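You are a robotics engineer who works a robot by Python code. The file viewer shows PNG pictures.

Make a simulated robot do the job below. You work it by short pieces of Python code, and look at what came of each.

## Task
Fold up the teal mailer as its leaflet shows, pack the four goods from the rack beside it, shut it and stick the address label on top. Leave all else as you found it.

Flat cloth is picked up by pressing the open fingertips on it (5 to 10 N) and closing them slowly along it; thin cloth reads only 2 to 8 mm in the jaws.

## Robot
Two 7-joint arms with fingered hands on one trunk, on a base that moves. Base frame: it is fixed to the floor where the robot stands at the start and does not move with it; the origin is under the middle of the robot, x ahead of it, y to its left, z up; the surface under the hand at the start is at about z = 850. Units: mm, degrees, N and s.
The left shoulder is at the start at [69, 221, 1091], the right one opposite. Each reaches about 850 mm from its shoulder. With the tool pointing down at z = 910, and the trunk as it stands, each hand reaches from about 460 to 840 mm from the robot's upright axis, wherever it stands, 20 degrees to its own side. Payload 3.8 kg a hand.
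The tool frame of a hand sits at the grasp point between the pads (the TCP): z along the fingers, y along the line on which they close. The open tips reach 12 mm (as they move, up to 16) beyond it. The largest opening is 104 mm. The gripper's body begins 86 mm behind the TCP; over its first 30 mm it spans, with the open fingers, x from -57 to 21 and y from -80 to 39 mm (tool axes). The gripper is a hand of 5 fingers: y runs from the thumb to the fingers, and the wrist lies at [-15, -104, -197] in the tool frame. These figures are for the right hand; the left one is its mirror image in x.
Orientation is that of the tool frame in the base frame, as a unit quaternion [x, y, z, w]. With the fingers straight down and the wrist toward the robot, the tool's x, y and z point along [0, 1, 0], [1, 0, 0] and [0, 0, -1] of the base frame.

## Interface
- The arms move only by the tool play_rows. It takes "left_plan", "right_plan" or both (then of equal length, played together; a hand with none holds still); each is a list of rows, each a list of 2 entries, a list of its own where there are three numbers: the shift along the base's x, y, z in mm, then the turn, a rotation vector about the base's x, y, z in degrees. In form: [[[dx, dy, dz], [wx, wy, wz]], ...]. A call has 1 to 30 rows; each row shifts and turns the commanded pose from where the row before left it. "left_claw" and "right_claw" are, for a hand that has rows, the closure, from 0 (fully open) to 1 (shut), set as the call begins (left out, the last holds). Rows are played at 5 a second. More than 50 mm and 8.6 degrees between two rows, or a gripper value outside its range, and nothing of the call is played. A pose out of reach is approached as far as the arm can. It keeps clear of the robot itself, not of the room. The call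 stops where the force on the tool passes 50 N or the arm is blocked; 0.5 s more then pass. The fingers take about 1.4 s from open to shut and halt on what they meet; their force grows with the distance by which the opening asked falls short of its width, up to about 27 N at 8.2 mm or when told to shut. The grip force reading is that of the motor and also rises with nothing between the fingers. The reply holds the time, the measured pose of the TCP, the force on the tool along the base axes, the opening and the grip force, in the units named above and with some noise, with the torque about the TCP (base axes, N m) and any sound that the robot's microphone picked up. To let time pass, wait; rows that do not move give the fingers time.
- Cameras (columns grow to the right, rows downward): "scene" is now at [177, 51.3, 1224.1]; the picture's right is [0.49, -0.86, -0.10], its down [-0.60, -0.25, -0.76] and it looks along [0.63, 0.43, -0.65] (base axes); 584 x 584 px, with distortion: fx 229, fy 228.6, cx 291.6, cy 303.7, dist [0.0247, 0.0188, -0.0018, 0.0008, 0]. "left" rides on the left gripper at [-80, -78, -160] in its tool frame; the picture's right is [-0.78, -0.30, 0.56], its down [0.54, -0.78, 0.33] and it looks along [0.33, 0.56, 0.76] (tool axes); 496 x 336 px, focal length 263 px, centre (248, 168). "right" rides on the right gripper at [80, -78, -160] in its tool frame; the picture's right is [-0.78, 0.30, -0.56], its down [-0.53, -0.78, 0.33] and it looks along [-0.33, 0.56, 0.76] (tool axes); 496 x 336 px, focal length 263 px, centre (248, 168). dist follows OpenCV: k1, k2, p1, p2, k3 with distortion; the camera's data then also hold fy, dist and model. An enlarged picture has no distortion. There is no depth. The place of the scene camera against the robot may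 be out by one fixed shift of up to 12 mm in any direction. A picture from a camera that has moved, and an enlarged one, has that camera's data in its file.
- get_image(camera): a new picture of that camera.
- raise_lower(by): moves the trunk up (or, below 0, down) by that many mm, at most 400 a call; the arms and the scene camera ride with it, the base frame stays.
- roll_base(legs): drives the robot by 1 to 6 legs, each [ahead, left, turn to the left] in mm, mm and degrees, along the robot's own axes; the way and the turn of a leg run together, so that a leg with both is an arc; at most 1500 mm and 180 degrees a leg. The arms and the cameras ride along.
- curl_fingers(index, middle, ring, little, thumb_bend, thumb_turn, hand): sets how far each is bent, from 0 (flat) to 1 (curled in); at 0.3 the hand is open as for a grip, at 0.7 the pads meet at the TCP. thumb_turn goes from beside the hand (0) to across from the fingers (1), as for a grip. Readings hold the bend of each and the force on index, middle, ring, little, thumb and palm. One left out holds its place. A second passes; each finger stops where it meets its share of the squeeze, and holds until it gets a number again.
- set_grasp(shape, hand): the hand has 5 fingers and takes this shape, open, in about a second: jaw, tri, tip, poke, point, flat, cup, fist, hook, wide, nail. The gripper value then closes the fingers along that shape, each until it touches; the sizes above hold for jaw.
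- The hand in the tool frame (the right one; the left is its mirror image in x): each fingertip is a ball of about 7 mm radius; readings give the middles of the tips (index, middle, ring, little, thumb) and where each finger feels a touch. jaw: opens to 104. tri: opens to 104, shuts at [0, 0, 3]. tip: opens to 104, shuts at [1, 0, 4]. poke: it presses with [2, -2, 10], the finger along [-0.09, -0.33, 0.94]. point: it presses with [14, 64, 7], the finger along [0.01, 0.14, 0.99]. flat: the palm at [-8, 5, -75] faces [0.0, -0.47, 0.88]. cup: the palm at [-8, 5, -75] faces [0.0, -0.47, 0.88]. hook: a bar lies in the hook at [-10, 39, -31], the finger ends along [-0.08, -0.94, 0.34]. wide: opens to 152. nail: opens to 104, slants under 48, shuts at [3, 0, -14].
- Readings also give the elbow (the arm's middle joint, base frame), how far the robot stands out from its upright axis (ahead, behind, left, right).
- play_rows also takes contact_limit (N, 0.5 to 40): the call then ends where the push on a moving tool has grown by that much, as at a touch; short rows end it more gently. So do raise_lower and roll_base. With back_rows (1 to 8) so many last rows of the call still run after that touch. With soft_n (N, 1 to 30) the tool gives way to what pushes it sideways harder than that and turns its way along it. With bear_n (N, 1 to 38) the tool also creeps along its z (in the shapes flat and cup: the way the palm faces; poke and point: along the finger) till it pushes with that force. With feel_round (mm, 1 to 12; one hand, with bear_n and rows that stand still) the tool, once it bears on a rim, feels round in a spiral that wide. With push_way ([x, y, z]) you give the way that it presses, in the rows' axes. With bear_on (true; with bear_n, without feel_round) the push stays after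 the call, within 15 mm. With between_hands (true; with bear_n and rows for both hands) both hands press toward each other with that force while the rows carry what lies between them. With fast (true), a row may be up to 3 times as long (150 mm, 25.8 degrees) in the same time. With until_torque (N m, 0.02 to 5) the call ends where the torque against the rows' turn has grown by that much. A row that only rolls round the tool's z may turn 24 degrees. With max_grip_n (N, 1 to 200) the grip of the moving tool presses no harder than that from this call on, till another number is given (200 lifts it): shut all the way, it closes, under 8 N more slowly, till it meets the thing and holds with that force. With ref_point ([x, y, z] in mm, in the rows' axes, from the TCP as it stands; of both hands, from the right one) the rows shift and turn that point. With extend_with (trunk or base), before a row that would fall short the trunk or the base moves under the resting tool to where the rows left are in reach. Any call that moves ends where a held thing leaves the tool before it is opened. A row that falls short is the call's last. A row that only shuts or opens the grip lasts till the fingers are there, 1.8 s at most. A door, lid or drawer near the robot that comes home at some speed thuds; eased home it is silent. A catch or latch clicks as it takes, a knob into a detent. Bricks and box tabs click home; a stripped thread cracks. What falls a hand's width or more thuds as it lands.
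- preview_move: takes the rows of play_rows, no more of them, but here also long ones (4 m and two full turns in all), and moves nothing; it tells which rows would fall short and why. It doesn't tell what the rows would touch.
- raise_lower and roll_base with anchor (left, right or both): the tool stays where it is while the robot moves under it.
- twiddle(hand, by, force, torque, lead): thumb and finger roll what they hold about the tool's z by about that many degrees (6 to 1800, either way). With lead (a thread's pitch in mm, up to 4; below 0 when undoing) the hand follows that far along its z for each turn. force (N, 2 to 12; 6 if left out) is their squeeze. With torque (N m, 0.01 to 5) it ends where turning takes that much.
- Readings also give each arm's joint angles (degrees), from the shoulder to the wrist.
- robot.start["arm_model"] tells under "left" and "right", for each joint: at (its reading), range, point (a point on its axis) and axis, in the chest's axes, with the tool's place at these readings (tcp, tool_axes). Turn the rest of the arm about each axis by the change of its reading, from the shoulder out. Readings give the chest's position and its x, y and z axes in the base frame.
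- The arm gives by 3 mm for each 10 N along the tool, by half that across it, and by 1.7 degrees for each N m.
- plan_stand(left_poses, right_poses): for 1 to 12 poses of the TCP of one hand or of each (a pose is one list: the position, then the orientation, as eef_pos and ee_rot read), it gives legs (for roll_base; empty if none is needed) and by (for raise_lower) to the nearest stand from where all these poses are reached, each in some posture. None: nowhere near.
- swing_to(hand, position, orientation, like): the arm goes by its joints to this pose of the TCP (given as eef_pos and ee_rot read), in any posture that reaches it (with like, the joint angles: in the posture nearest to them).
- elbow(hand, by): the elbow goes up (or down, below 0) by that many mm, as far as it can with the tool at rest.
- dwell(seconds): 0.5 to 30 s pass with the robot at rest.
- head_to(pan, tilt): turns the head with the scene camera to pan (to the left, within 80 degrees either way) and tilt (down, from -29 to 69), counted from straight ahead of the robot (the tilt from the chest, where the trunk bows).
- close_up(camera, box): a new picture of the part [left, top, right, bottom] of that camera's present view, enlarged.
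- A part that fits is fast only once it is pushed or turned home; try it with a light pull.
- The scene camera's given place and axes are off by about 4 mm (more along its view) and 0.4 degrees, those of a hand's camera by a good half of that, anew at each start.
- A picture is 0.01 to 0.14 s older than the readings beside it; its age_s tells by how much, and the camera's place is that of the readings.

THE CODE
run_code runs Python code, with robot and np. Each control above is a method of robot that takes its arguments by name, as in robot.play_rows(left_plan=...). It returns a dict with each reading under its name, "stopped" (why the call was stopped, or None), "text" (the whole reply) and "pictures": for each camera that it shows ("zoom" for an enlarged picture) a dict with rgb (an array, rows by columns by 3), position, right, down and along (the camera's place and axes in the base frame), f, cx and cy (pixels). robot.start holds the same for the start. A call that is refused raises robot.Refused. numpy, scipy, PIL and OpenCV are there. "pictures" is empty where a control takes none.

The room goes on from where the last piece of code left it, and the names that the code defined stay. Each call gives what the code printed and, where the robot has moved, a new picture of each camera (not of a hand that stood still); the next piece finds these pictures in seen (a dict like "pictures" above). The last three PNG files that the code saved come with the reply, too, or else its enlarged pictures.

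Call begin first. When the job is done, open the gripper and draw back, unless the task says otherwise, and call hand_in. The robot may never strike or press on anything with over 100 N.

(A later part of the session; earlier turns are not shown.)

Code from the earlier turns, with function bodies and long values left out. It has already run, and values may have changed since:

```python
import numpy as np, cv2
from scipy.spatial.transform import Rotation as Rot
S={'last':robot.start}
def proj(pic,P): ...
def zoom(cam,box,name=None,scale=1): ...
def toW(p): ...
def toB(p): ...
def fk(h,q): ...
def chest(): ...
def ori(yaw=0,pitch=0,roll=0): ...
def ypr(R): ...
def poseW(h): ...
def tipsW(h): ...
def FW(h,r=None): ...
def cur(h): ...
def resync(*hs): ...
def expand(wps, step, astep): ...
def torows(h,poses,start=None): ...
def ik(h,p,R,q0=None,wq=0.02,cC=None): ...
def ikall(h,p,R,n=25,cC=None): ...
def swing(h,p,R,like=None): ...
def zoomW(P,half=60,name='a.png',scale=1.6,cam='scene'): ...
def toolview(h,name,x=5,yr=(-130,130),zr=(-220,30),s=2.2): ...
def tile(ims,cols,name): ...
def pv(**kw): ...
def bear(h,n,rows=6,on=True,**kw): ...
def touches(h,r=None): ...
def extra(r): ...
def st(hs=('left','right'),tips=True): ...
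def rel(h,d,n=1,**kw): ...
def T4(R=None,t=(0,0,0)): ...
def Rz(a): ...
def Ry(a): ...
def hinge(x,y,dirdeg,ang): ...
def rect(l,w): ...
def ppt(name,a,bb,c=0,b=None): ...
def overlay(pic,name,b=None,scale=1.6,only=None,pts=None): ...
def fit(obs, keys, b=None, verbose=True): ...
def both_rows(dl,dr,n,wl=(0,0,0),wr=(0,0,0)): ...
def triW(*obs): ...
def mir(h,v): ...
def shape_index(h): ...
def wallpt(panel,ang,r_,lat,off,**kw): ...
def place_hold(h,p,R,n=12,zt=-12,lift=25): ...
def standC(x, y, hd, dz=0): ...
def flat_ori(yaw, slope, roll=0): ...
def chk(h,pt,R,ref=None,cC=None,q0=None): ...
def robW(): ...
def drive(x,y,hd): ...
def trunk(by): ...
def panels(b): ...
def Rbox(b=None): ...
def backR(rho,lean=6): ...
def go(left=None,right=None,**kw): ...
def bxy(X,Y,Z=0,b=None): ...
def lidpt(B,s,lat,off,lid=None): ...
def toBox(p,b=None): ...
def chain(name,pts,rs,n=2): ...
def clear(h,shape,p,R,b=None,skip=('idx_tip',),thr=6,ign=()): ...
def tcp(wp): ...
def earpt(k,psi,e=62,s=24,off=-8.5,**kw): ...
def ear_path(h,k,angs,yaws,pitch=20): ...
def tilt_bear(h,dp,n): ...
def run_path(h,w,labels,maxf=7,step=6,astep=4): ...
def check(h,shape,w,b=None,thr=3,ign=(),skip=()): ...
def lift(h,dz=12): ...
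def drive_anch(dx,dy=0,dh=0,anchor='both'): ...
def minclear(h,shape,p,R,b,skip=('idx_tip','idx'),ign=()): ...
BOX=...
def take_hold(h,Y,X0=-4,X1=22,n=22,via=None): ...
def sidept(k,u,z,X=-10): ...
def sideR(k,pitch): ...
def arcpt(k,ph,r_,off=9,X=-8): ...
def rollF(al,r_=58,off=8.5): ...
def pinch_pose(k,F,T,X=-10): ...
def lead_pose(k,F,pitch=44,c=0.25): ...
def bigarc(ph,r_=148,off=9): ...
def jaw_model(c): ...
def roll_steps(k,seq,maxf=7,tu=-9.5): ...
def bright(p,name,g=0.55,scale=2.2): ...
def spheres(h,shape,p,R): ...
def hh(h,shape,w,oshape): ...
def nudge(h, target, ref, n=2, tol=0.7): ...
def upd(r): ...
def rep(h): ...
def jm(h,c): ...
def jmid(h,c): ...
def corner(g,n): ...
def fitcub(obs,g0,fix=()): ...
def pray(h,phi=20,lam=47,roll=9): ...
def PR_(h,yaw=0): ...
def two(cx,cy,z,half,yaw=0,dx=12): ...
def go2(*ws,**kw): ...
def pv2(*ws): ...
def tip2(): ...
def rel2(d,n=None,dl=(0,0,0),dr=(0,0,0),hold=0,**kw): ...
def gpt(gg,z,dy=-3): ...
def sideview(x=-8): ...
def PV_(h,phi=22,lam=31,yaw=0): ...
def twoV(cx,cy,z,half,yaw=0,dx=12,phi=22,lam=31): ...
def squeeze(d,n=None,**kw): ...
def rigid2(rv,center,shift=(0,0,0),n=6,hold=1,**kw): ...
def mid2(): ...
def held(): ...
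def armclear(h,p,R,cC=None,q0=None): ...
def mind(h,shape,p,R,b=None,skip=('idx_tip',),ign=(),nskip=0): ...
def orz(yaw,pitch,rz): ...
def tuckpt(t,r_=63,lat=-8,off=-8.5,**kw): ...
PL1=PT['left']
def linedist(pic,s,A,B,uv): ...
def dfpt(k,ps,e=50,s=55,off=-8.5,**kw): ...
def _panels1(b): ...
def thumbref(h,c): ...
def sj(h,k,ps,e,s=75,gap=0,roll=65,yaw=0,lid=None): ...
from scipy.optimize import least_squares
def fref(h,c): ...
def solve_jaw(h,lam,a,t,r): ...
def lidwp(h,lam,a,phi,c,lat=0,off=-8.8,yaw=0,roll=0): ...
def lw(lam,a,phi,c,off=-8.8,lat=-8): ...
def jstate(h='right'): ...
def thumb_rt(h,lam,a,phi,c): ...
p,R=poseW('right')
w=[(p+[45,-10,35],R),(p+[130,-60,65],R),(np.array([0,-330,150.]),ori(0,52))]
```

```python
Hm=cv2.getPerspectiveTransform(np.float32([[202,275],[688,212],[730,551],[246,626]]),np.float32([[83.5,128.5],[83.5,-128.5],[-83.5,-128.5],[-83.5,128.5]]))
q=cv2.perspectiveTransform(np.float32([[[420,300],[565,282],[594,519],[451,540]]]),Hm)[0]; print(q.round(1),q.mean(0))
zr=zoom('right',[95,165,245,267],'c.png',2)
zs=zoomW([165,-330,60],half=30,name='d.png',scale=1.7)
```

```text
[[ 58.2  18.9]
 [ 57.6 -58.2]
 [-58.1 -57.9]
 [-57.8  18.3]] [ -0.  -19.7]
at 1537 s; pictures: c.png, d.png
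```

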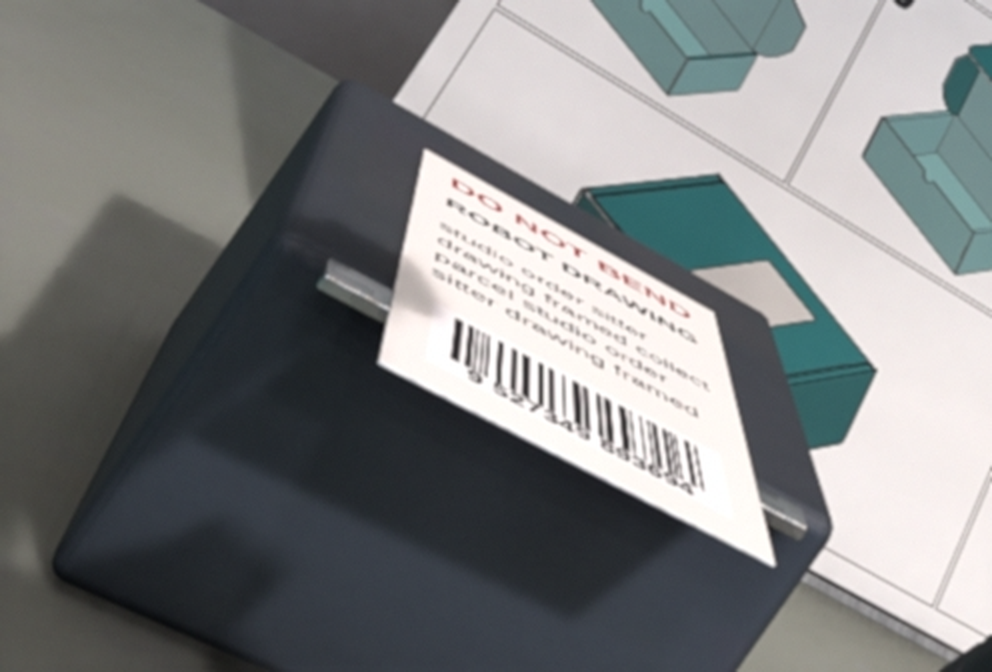

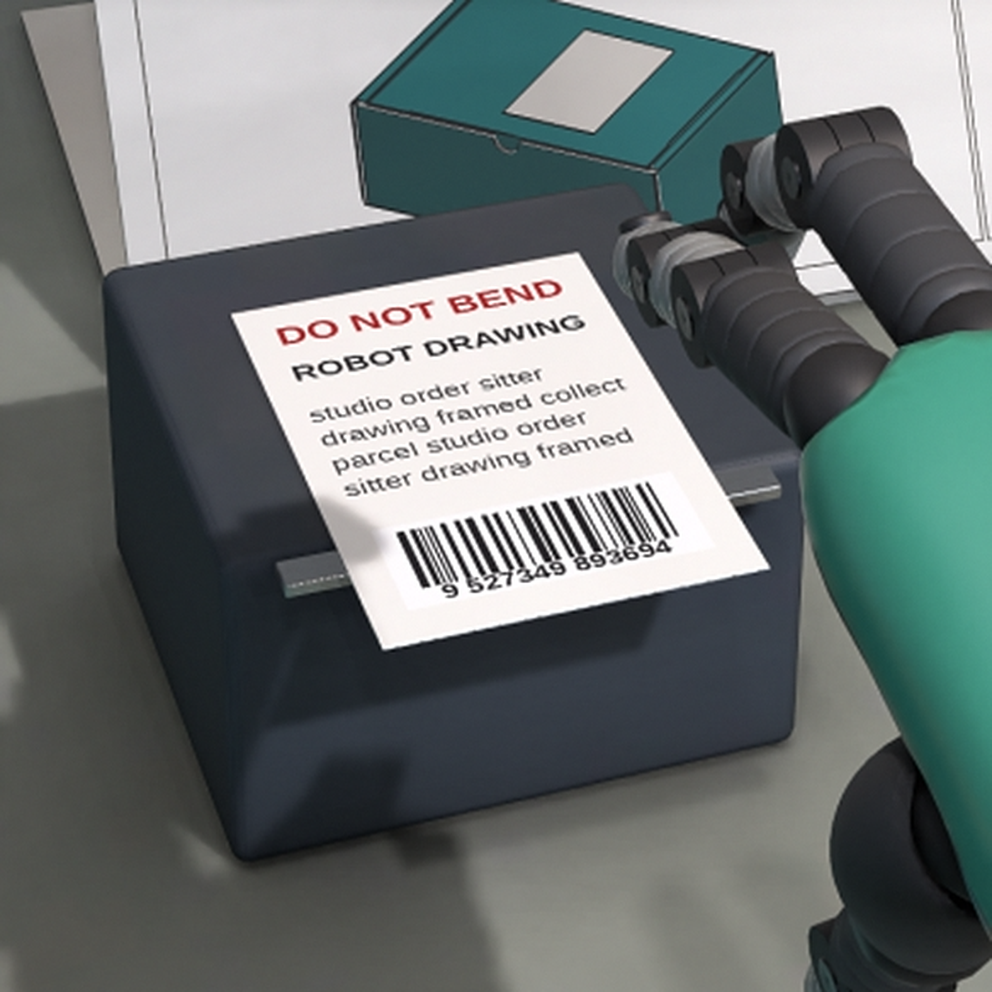

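```python
A=dict(FL=(378,363),FR=(776,566),BR=(714,312),BL=(425,149),bL=(319,281),bR=(806,526),dFL=(60,577))
Bs=dict(FL=(383,650),FR=(770,568),BR=(579,252),BL=(231,314),bL=(286,588),bR=(780,487),dFL=(243,860))
for k in A: print(k,*triW((zr,2,*A[k]),(zs,1.7,*Bs[k])))
zr1=zr
go(right=(np.array([62,-330,88.]),ori(0,58)),right_claw=0.55,step=15)
st('right')
zr2=zoomW([140,-330,74],half=95,name='c.png',scale=2,cam='right')
```

```text
FL [ 110.8 -292.5   72.7] [0.7 0.7]
FR [ 108.9 -369.8   74.4] [0.5 0.5]
BR [ 221.2 -367.4   76.7] [0.2 0.2]
BL [ 222.7 -290.7   75.7] [0.5 0.5]
bL [ 136.8 -280.1   70.4] [1.1 1.1]
bR [ 131.8 -380.3   74.8] [0.3 0.3]
dFL [ 150.6 -272.8   -7.2] [0.3 0.3]
t 1539.0 
  right p [  61.3 -329.8   87.3] ypr [ 0.3 57.8 -0. ] F [-0.4  0.4  0.2] w 45.9 ff [0.0, 0.0, 0.1, 0.1, 0.0, 0.0] q [47, 52, -76, 97, -55, -52, 119]
     idx [  80.7 -320.4  111.4] mid [  81.1 -337.6  110.8] ring [  10.6 -355.   111.1] lit [   5.3 -366.4  113.5] thumb [  47.3 -330.1   59.7] touch {}
at 1539 s; pictures: scene, right, c.png
```

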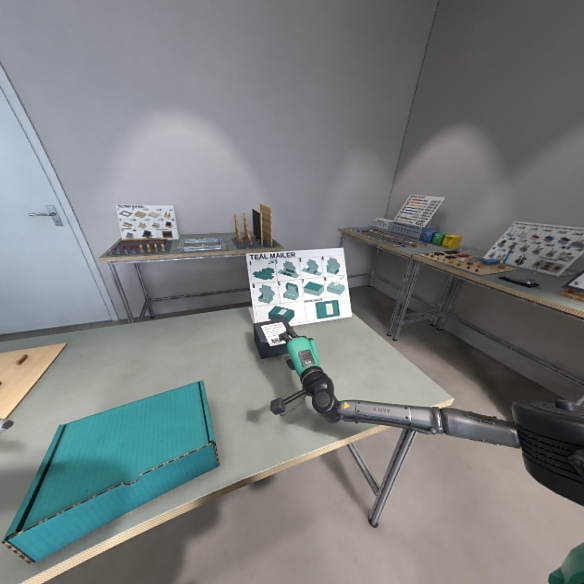

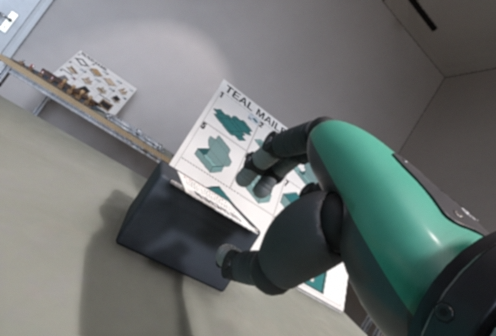

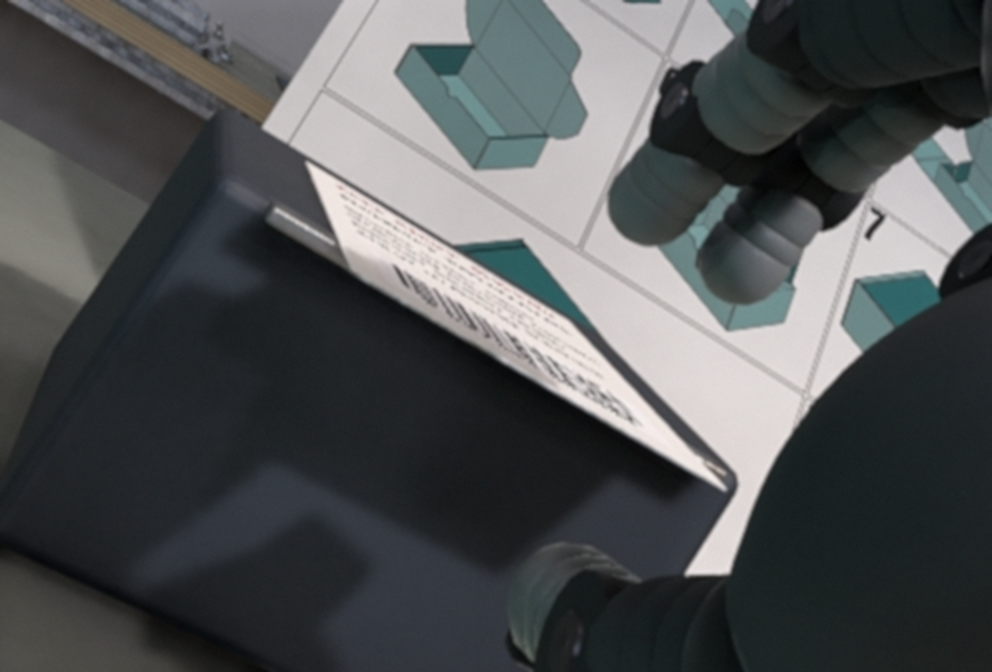

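```python
A2=dict(FL=(351,270),FR=(727,491),BR=(565,318),BL=(306,162),bL=(272,212))
LB={}
for k in A2:
    print(k,*triW((zr1,2,*A[k]),(zr2,2,*A2[k])),'| all',*triW((zr1,2,*A[k]),(zr2,2,*A2[k]),(zs,1.7,*Bs[k])))
def labfit(obs,x0,dims=(115,76.5),free=(0,1,2,3,4,5)):
    Lh,Wh=dims[0]/2,dims[1]/2; Cn=dict(FL=(-Lh,Wh,0),FR=(-Lh,-Wh,0),BR=(Lh,-Wh,0),BL=(Lh,Wh,0)); x0=np.array(x0,float); free=list(free)
    def full(x): y=x0.copy(); y[free]=x; return y
    def f(x):
        y=full(x); R=Rot.from_euler('ZYX',y[3:],degrees=True); out=[]
        for pic,s,D in obs:
            for k,uv in D.items():
                if k in Cn: out+=list(proj(pic,toB(y[:3]+R.apply(Cn[k])))[0]*s-uv)
        return np.array(out)
    s=least_squares(f,x0[free]+0.01); y=full(s.x); R=Rot.from_euler('ZYX',y[3:],degrees=True)
    print('label',y.round(1),'res',s.fun.round(0)); return y,R
y,Rl=labfit([(zr1,2,A),(zr2,2,A2)],[165,-330,74,0,0,0])
print(y[:3]+Rl.apply([-57.5,0,0]))
print(toW(S['last']['right_elbow']))
```

```text
FL [ 100.6 -290.9   76.5] [0.7 0.7] | all [ 107.4 -292.2   75. ] [1.4 0.9 0.6]
FR [ 100.8 -367.9   77. ] [1. 1.] | all [ 105.7 -369.5   76. ] [0.7 1.8 1.5]
BR [ 218.6 -367.1   77.3] [0.3 0.3] | all [ 220.5 -367.5   77. ] [0.2 0.6 0.5]
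BL [ 218.5 -290.4   76.7] [0.7 0.7] | all [ 221.9 -290.8   76.1] [0.9 0.6 0.2]
bL [ 123.8 -278.5   74.9] [0.8 0.8] | all [ 132.9 -279.8   73. ] [1.8 0.9 0.9]
label [ 157.8 -328.7   77.3    0.6   -0.4   -0.3] res [ 4.  4.  1.  4.  0.  2.  1.  3. -2. -2. -4. -6.  1. -1. -2. -3.]
[ 100.3 -329.3   76.9]
[-386.9 -551.6  229.2]
at 1539 s; pictures: none, as the robot has not moved
```

```python
RG=ori(0.5,62); TR=np.array([0,0,3.])
go(right=(np.array([85,-329.3,76.5]),RG,TR),right_claw=0.7,step=8,hold=2)
r=go(right=(np.array([114.5,-329.3,76.5]),RG,TR),step=4,contact_limit=2)
st('right')
zr3=zoomW([115,-330,76],half=80,name='c.png',scale=2,cam='right')
zs=zoomW([130,-330,70],half=24,name='d.png',scale=1.5)
```

```text
t 1542.5 
  right p [ 113.4 -329.9   77.7] ypr [ 1.7 62.  -0.9] F [ 0.3 -0.1 -1. ] w 31.3 ff [0.0, 0.1, 0.0, 0.1, 0.1, 0.0] q [50, 43, -77, 81, -64, -49, 130]
     idx [ 126.9 -321.2   95.1] mid [ 126.9 -338.7   97.4] ring [  62.  -355.3   97. ] lit [  56.4 -366.7   98.9] thumb [ 104.8 -330.6   55. ] touch {}
at 1542 s; pictures: scene, right, c.png, d.png
```

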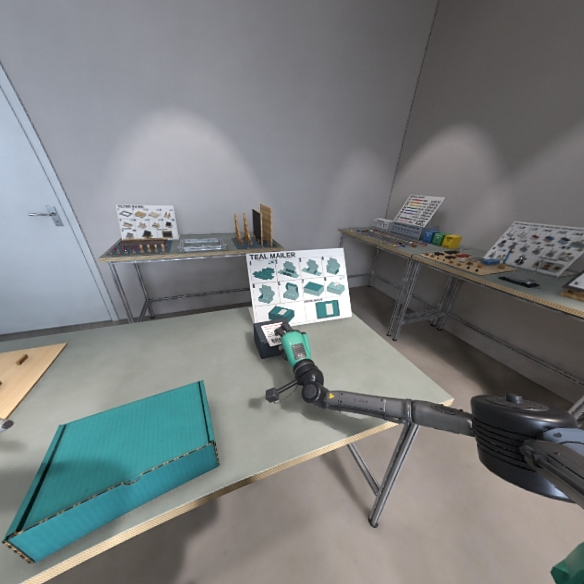

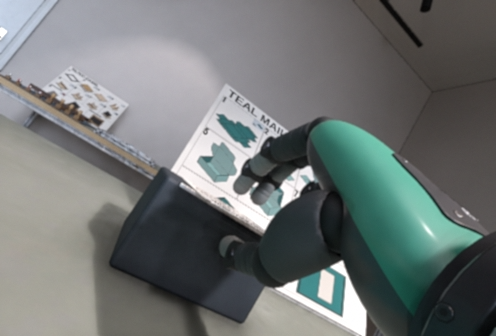

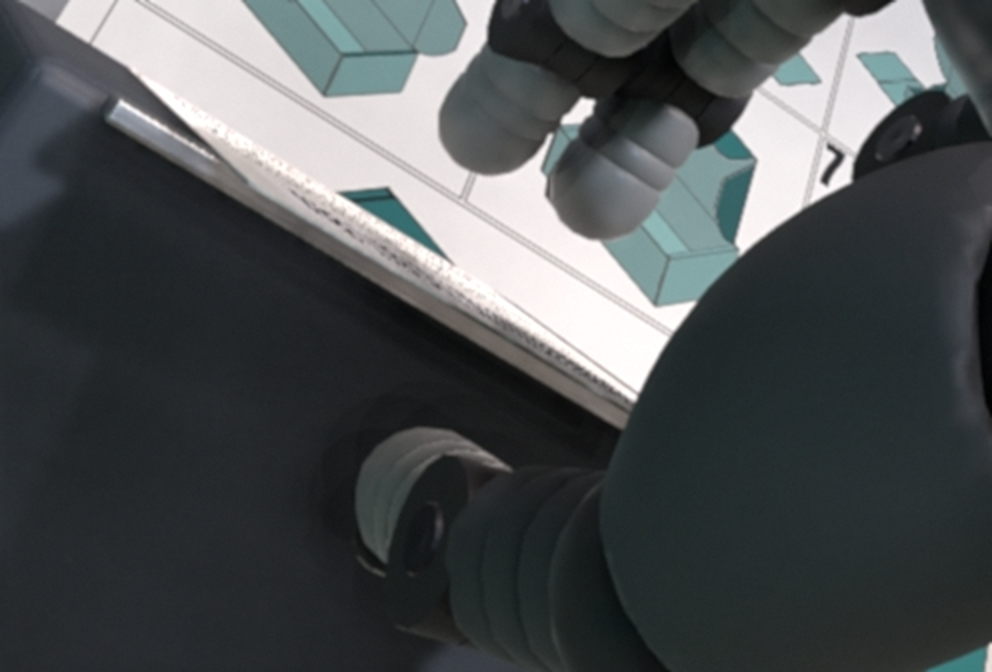

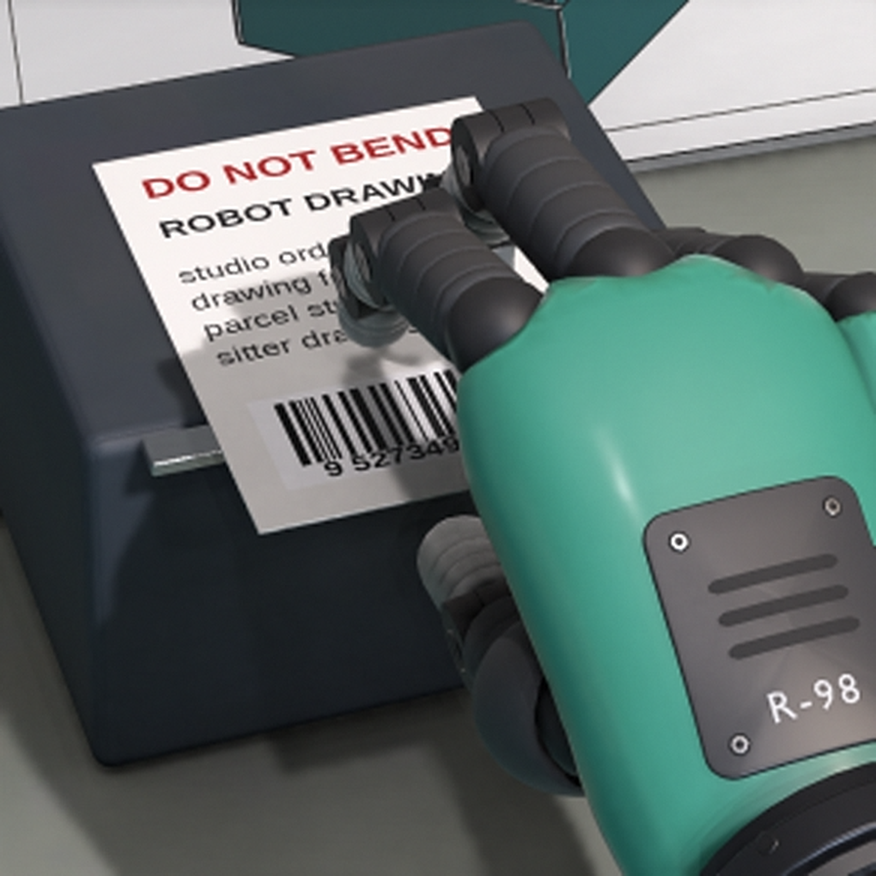

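```python
print(triW((zr1,2,*A['FL']),(zr2,2,*A2['FL']),(zr3,2,248,183)),triW((zr1,2,*A['bL']),(zr2,2,*A2['bL']),(zr3,2,112,99)))
r=go(right=(np.array([114.5,-329.3,76.3]),RG,TR),right_claw=0.86,hold=3); st('right')
r=go(right=(np.array([114.5,-329.3,76.3]),RG,TR),right_claw=1,max_grip_n=8,hold=7); st('right')
zr3=zoomW([115,-330,76],half=80,name='c.png',scale=2,cam='right')
zs=zoomW([130,-330,70],half=24,name='d.png',scale=1.5)
```

```text
(array([  99.4, -290.7,   76.9]), array([0.7, 0.7, 0.2])) (array([ 121.5, -278.1,   75.7]), array([0.6, 1.1, 0.6]))
   > stopped in row 4 (right hand): the held thing left the tool; the commanded pose is now the measured one
t 1545.6 
  right p [ 110.7 -330.4   78. ] ypr [ 0.2 62.2 -0. ] F [-0.5 -0.4 -0.3] w 13.3 ff [0.0, 0.0, 0.0, 0.0, 0.0, 0.0] q [50, 43, -77, 81, -64, -50, 129]
     idx [ 120.7 -321.1   88.2] mid [ 121.4 -339.7   88.7] ring [  58.5 -355.7   97.2] lit [  51.7 -368.6  100.1] thumb [ 106.8 -330.    63. ] touch {}
t 1547.8 
  right p [ 110.6 -329.7   77.1] ypr [ 0.3 62.5  0.2] F [ 0.7 -0.6  2.1] w 0.0 ff [5.9, 5.4, 0.1, 0.0, 9.4, 0.0] q [50, 43, -77, 81, -64, -50, 130]
     idx [ 117.1 -320.    80.8] mid [ 116.3 -337.3   81.9] ring [  50.8 -355.3  102.1] lit [  45.9 -366.4  105. ] thumb [ 110.6 -328.2   69.9] touch {'idx': [116.9, -320.5, 75.4], 'mid': [120.8, -335.4, 77.2], 'thumb': [99.9, -328.8, 75.7]}
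at 1548 s; pictures: scene, right, c.png, d.png
```

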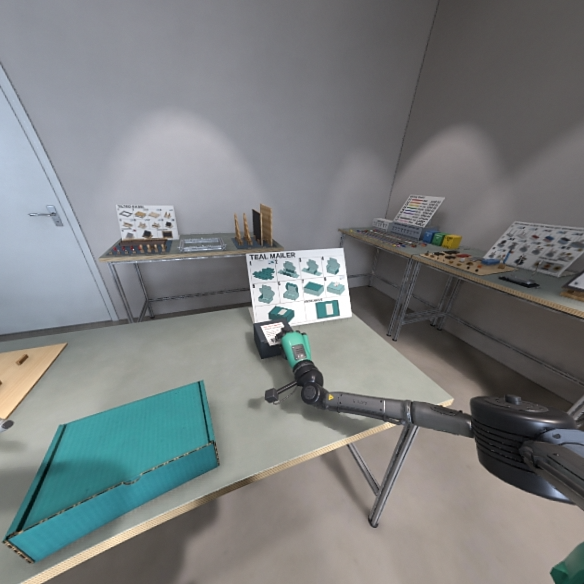

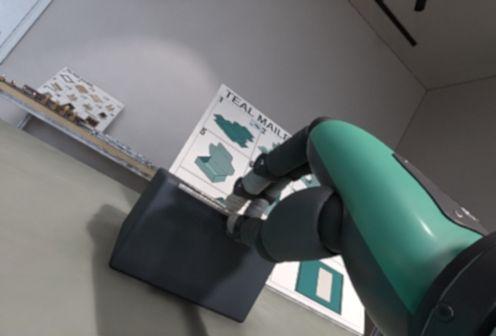

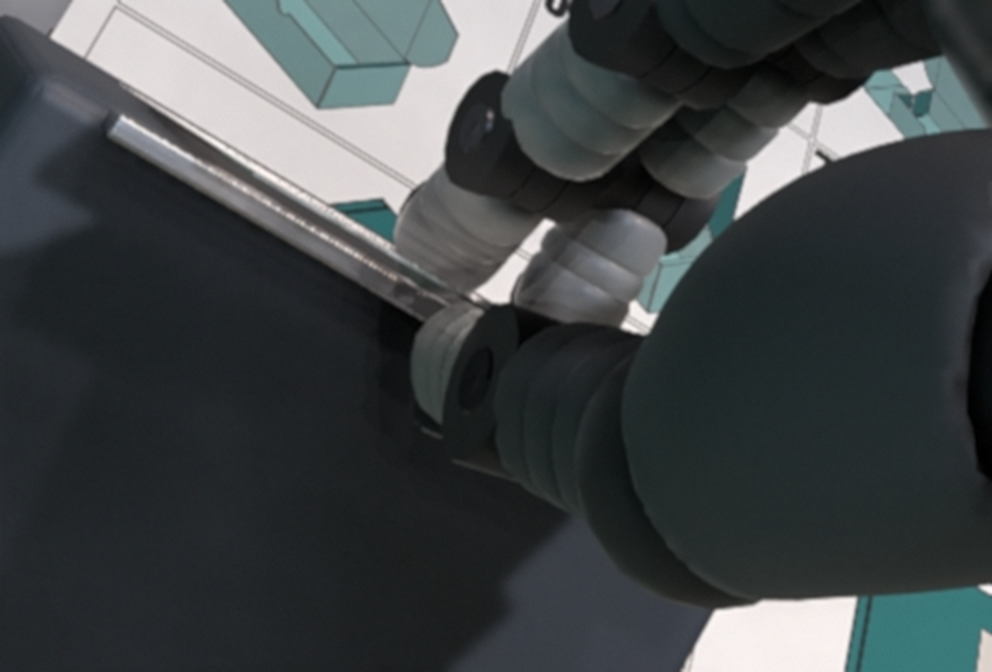

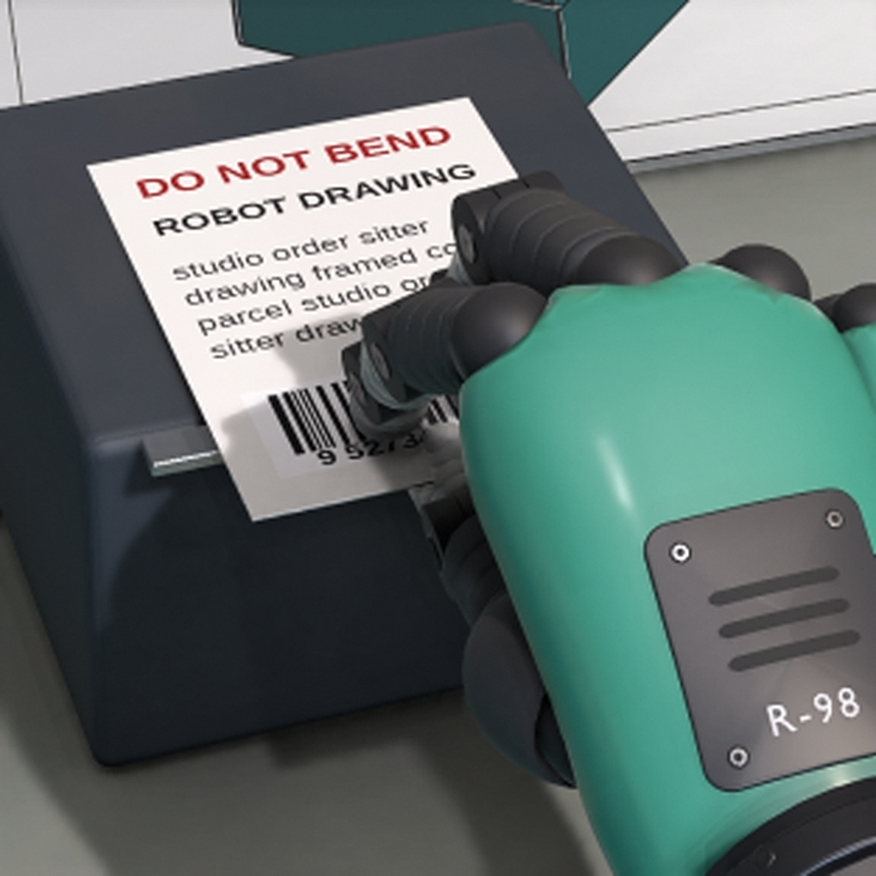

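```python
for i in range(4):
    r=rel('right',[0,0,5],n=3); print(poseW('right')[0],FW('right'),r['right_finger forces'],touches('right'))
    if r['stopped'] or abs(FW('right')[2])>8: break
zr3=zoomW([125,-330,86],half=100,name='c.png',scale=2,cam='right')
zs=zoomW([140,-330,75],half=26,name='d.png',scale=1.5)
```

```text
[ 112.  -329.3   82.5] [0.  0.1 2. ] [5.5, 3.8, 0.1, 0.0, 7.8, 0.0] {'idx': [117.6, -320.3, 81.1], 'mid': [120.4, -335.7, 81.2], 'thumb': [101.0, -328.8, 81.8]}
[ 111.  -329.6   89.4] [ 0.3 -0.5  1.3] [4.9, 2.8, 0.0, 0.0, 6.9, 0.0] {'idx': [117.6, -320.1, 88.6], 'mid': [117.2, -337.9, 88.7], 'thumb': [102.5, -328.3, 88.8]}
[ 113.  -328.6   93.9] [-0.1  0.5 -0.2] [4.4, 2.4, 0.0, 0.1, 6.3, 0.0] {'idx': [118.9, -319.4, 92.2], 'mid': [117.5, -337.2, 92.2], 'thumb': [110.3, -327.1, 92.6]}
[ 112.2 -329.9   98.3] [-0.7  0.3  0.2] [3.8, 2.5, 0.1, 0.0, 6.1, 0.1] {'idx': [116.6, -321.1, 95.8], 'mid': [115.4, -337.8, 97.2], 'thumb': [114.1, -328.8, 96.8]}
at 1552 s; pictures: scene, right, c.png, d.png
```

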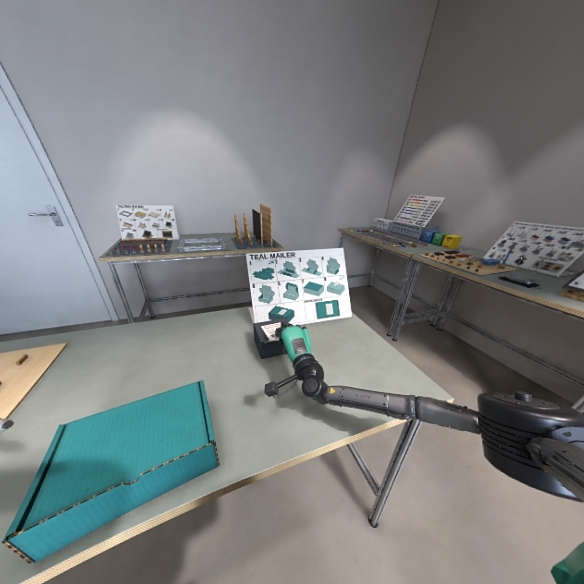

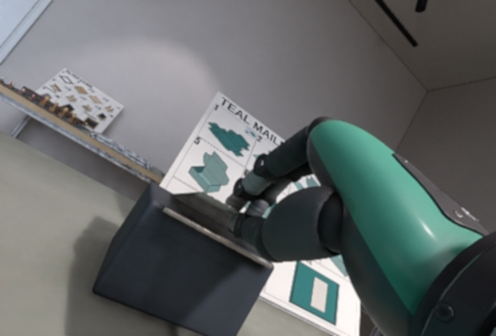

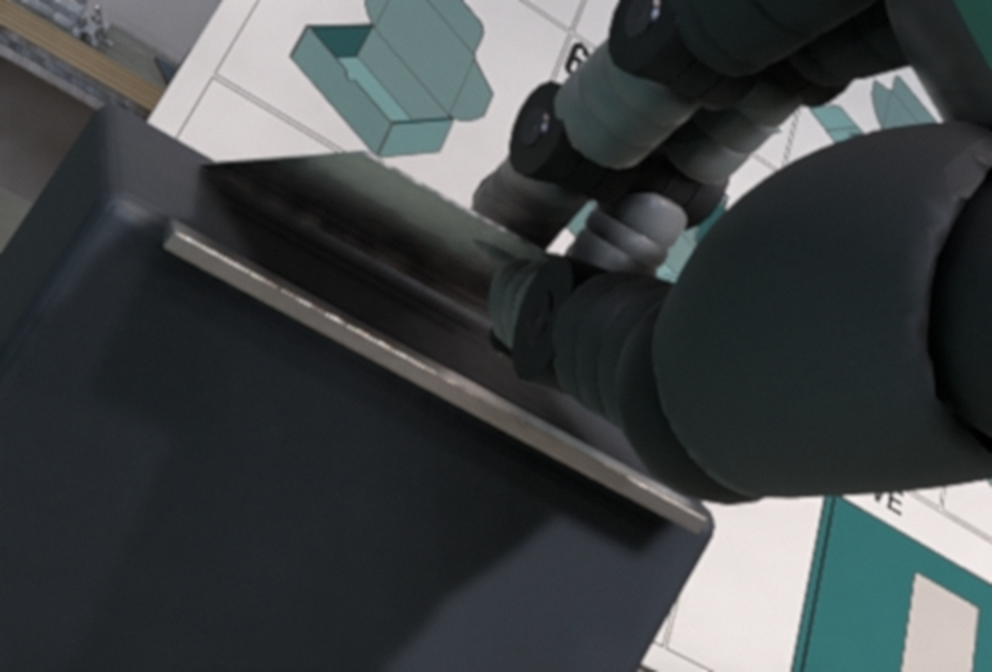

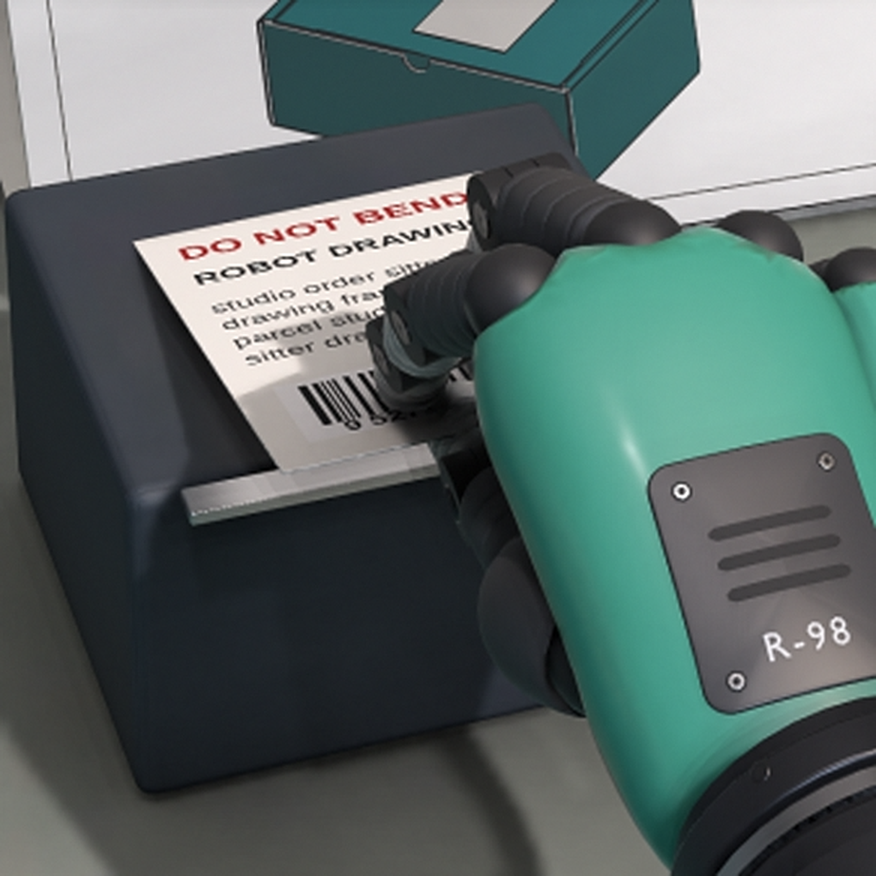

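```python
for i in range(5):
    r=rel('right',[-1,0,10],n=4); print(poseW('right')[0],FW('right'),r['right_finger forces'],touches('right'))
    if r['stopped'] or abs(FW('right')[2])>8: break
zr3=zoomW(poseW('right')[0]+[35,0,-15],half=110,name='c.png',scale=2,cam='right')
zs=zoomW([140,-330,100],half=30,name='d.png',scale=1.5)
```

```text
[ 111.1 -329.1  107.9] [ 0.7 -0.2  0. ] [3.5, 2.8, 0.1, 0.0, 6.0, 0.0] {'idx': [115.2, -319.8, 106.6], 'mid': [115.6, -336.9, 106.9], 'thumb': [112.5, -329.4, 106.3]}
[ 109.8 -329.4  117.8] [0.8 0.9 0.3] [3.5, 2.8, 0.0, 0.0, 6.2, 0.1] {'idx': [113.2, -320.1, 115.8], 'mid': [113.7, -337.8, 117.2], 'thumb': [111.7, -329.3, 117.1]}
[ 109.5 -329.8  127.1] [0.4 0.4 0. ] [3.4, 2.8, 0.0, 0.0, 6.3, 0.1] {'idx': [113.0, -320.5, 124.9], 'mid': [112.7, -337.7, 126.1], 'thumb': [111.9, -329.1, 125.5]}
[ 107.7 -328.9  138.8] [0.3 0.7 0.1] [3.4, 2.9, 0.0, 0.1, 6.3, 0.0] {'idx': [110.9, -319.9, 136.6], 'mid': [111.0, -337.1, 137.4], 'thumb': [109.7, -327.3, 137.5]}
[ 109.  -328.6  148.5] [-0.   1.3 -0.4] [3.4, 2.9, 0.1, 0.1, 6.3, 0.1] {'idx': [111.9, -319.0, 146.3], 'mid': [112.0, -336.9, 148.2], 'thumb': [111.8, -328.0, 147.6]}
at 1557 s; pictures: scene, right, c.png, d.png
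```

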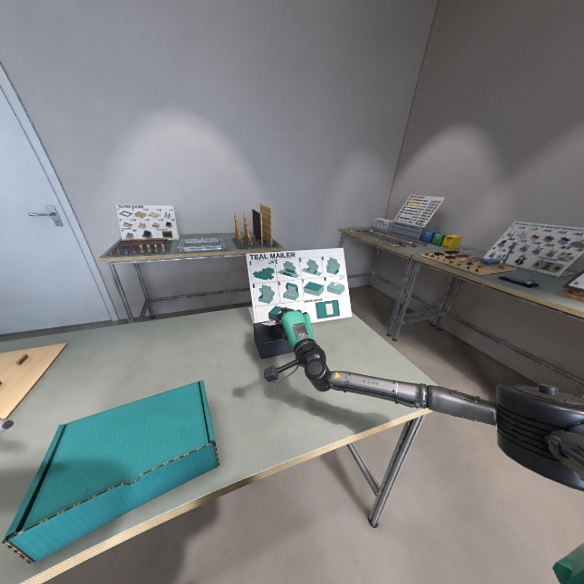

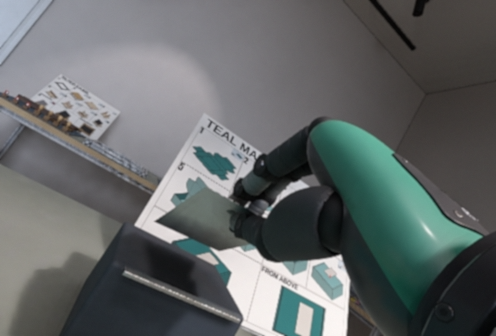

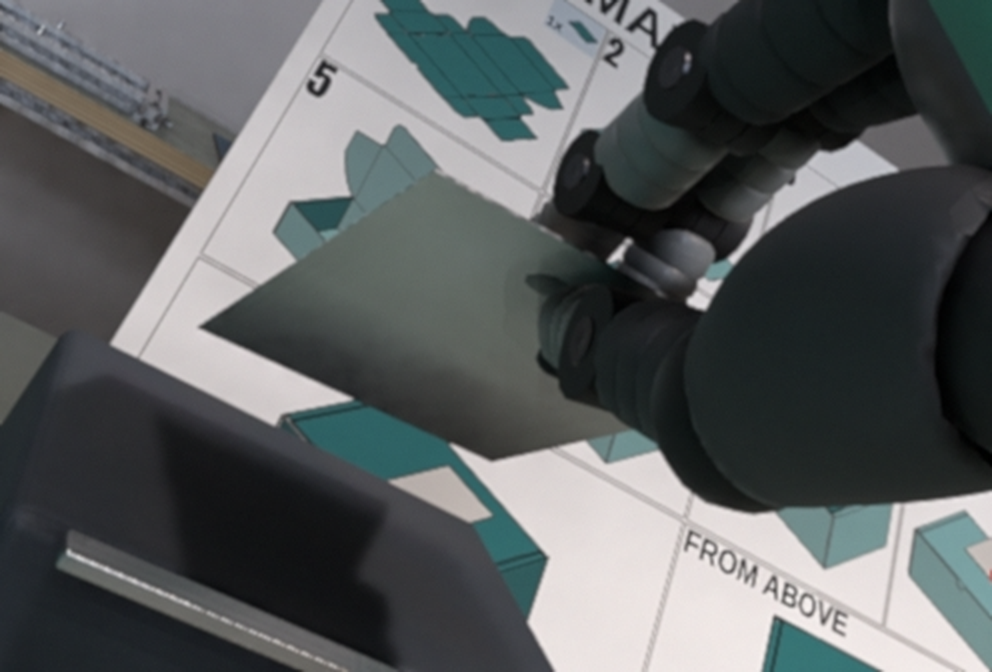

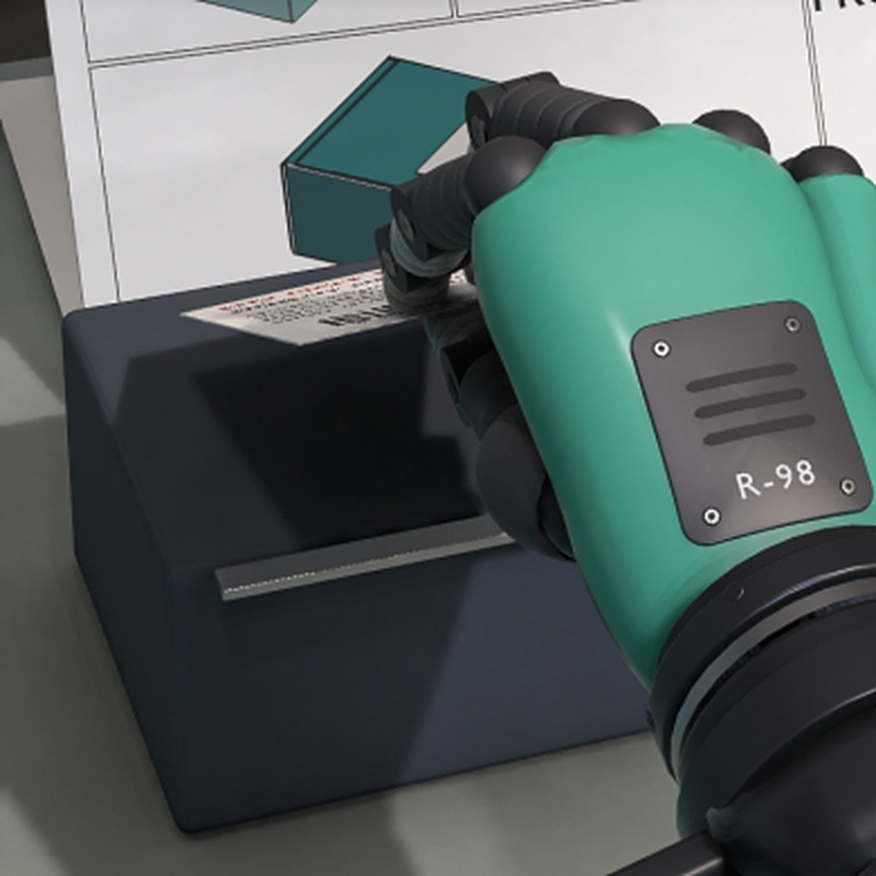

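```python
y,Rl=labfit([(zr3,2,dict(FL=(437,171),BL=(200,327),BR=(493,460)))],[150,-329,128,0,25,0])
y2,Rl2=labfit([(zr3,2,dict(FL=(437,171),BL=(200,327),BR=(493,460))),(zs,1.5,dict(BL=(181,314),FL=(302,346)))],[150,-329,128,0,25,0])
p,R=poseW('right')
LT=(R.inv().apply(y[:3]-p),R.inv()*Rl); print(LT[0], ypr(R))
print('edge in tool',R.inv().apply(y[:3]+Rl.apply([-57.5,0,0])-p),[R.inv().apply(t-p).round(1) for t in tipsW('right')])
def labpose(tilt,h=0,dx=0,dy=0,b=None):
    # hand pose that puts the label's far edge at its target on the lid, label tilted by tilt, h above
    b=b or BOX; Rlab=Rbox(b)*Rot.from_euler('y',tilt,degrees=True); Rh=Rlab*LT[1].inv()
    far=bxy(57.5+dx,-19.7+dy,83.5+h,b); return (far,Rh,LT[0]+LT[1].apply([57.5,0,0]))
wp=labpose(16); print(ypr(wp[1]), toBox(wp[0]-wp[1].apply(wp[2])))
for X,Y,dz in [(-600,0,125),(-630,0,100),(-630,40,60),(-600,40,125),(-660,40,60)]:
    cC=standC(X,Y,0,dz); print(X,Y,dz)
    print('  R',chk('right',*wp,cC=cC,q0=[50,43,-77,81,-64,-50,130]))
    print('  R',chk('right',wp[0]+[-40,0,0],*wp[1:],cC=cC,q0=[50,43,-77,81,-64,-50,130]))
    for yaw in(-60,-85):
        print('  L',yaw,chk('left',bxy(48,-19.7,95),Rbox()*ori(yaw,25),PL1,cC=cC,q0=[55,50,-46,87,-60,75,110]))
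```

```text
label [ 148.6 -327.5  128.1    0.5   29.    -3. ] res [ 0. -0.  0.  0. -0. -0.]
label [ 154.7 -328.9  127.4    0.7   29.4   -2.3] res [-0. -0.  3. -2. -5. -2.  5.  2. -1.  0.]
[ 0.9  0.3 44.6] [ 0.2 62.3  0.2]
edge in tool [  0.8   1.7 -12.9] [array([9.2, 5.1, 5.1]), array([-8. ,  5.6,  3.3]), array([-24.6,  -3.9, -65.3]), array([-37.2,  -6. , -69.8]), array([-0.5, -4.8,  2.7])]
[-5.4 75.  11.6] [-41.  -20.4 110.3]
-600 0 125
  R [36, 30, -84, 102, -80, -77, 112] e=0 elbow [-426. -343.  148.] wrist [-330.  -41.   59.]
  R [32, 32, -86, 108, -83, -80, 109] e=0 elbow [-443. -351.  142.] wrist [-370.  -41.   59.]
  L -60 [39, 40, -46, 96, -105, 37, 153] e=0 elbow [-418.  393.  190.] wrist [-144.  211.  203.]
  L -85 [55, 31, -52, 66, -68, 59, 108] e=0 elbow [-356.  352.  223.] wrist [-46. 241. 203.]
-630 0 100
  R [40, 30, -82, 104, -77, -74, 109] e=0 elbow [-438. -344.  130.] wrist [-330.  -41.   59.]
  R [36, 32, -83, 110, -80, -78, 106] e=0 elbow [-454. -352.  123.] wrist [-370.  -41.   59.]
  L -60 [46, 39, -47, 93, -102, 39, 153] e=0 elbow [-421.  388.  178.] wrist [-144.  211.  203.]
  L -85 [61, 28, -52, 60, -68, 62, 108] e=0 elbow [-361.  339.  212.] wrist [-46. 241. 203.]
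-630 40 60
  R [42, 40, -79, 117, -73, -73, 106] e=0 elbow [-438. -348.  108.] wrist [-330.  -41.   59.]
  R [39, 42, -80, 122, -77, -76, 103] e=0 elbow [-454. -356.  104.] wrist [-370.  -41.   59.]
  L -60 [48, 33, -42, 98, -114, 47, 164] e=0 elbow [-398.  405.  124.] wrist [-144.  211.  203.]
  L -85 [66, 29, -53, 69, -72, 59, 119] e=0 elbow [-344.  380.  177.] wrist [-46. 241. 203.]
-600 40 125
  R [35, 37, -84, 106, -80, -77, 115] e=0 elbow [-436. -335.  162.] wrist [-330.  -41.   59.]
  R [32, 39, -86, 112, -83, -80, 112] e=0 elbow [-453. -343.  159.] wrist [-370.  -41.   59.]
  L -60 [37, 32, -43, 95, -115, 40, 158] e=0 elbow [-411.  400.  170.] wrist [-144.  211.  203.]
  L -85 [56, 27, -54, 66, -71, 56, 111] e=0 elbow [-347.  373.  221.] wrist [-46. 241. 203.]
-660 40 60
  R [45, 38, -78, 112, -71, -71, 108] e=0 elbow [-456. -340.  112.] wrist [-330.  -41.   59.]
  R [42, 41, -79, 118, -74, -74, 105] e=0 elbow [-472. -350.  107.] wrist [-370.  -41.   59.]
  L -60 [54, 32, -46, 90, -109, 44, 160] e=0 elbow [-408.  397.  140.] wrist [-144.  211.  203.]
  L -85 [70, 23, -53, 57, -71, 62, 114] e=0 elbow [-356.  352.  190.] wrist [-46. 241. 203.]
at 1557 s; pictures: none, as the robot has not moved
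```

```python
p,R=poseW('right')
r=go(right=[(p+[-20,0,30],R),(np.array([0,-300,200.]),ori(0,70))],step=15,astep=4); print(r['right_finger forces'])
drive(-615,20,0)
upd(robot.head_to(pan=0,tilt=35))
st(tips=False)
z=zoomW(bxy(0,0,60),half=75,name='a.png',scale=1.6); overlay(z,'b.png',scale=1.6,only=['F','lid','L','R'])
pl=robot.get_image(camera='left')['pictures']['left']; overlay(pl,'c.png',scale=2,only=['F','lid','L','R'])
```

```text
[3.4, 3.0, 0.1, 0.0, 6.4, 0.1]
robot [-612.    23.4    0.1]
t 1562.5 
  left p [-164.5  304.3  209.3] ypr [-95.7  22.3   0.2] F [0.3 0.9 0. ] w 0.0 ff [0.0, 0.0, 0.0, 0.0, 0.0, 0.0] q [70, 70, -62, 83, -40, 87, 96]
  right p [ -55.4 -158.5  200.1] ypr [-0.2 69.9  0.6] F [0.3 0.1 0.2] w 0.0 ff [3.5, 3.0, 0.0, 0.0, 6.3, 0.0] q [46, 60, -74, 119, -58, -65, 112]
at 1563 s; pictures: scene, right, left, a.png, b.png, c.png
```

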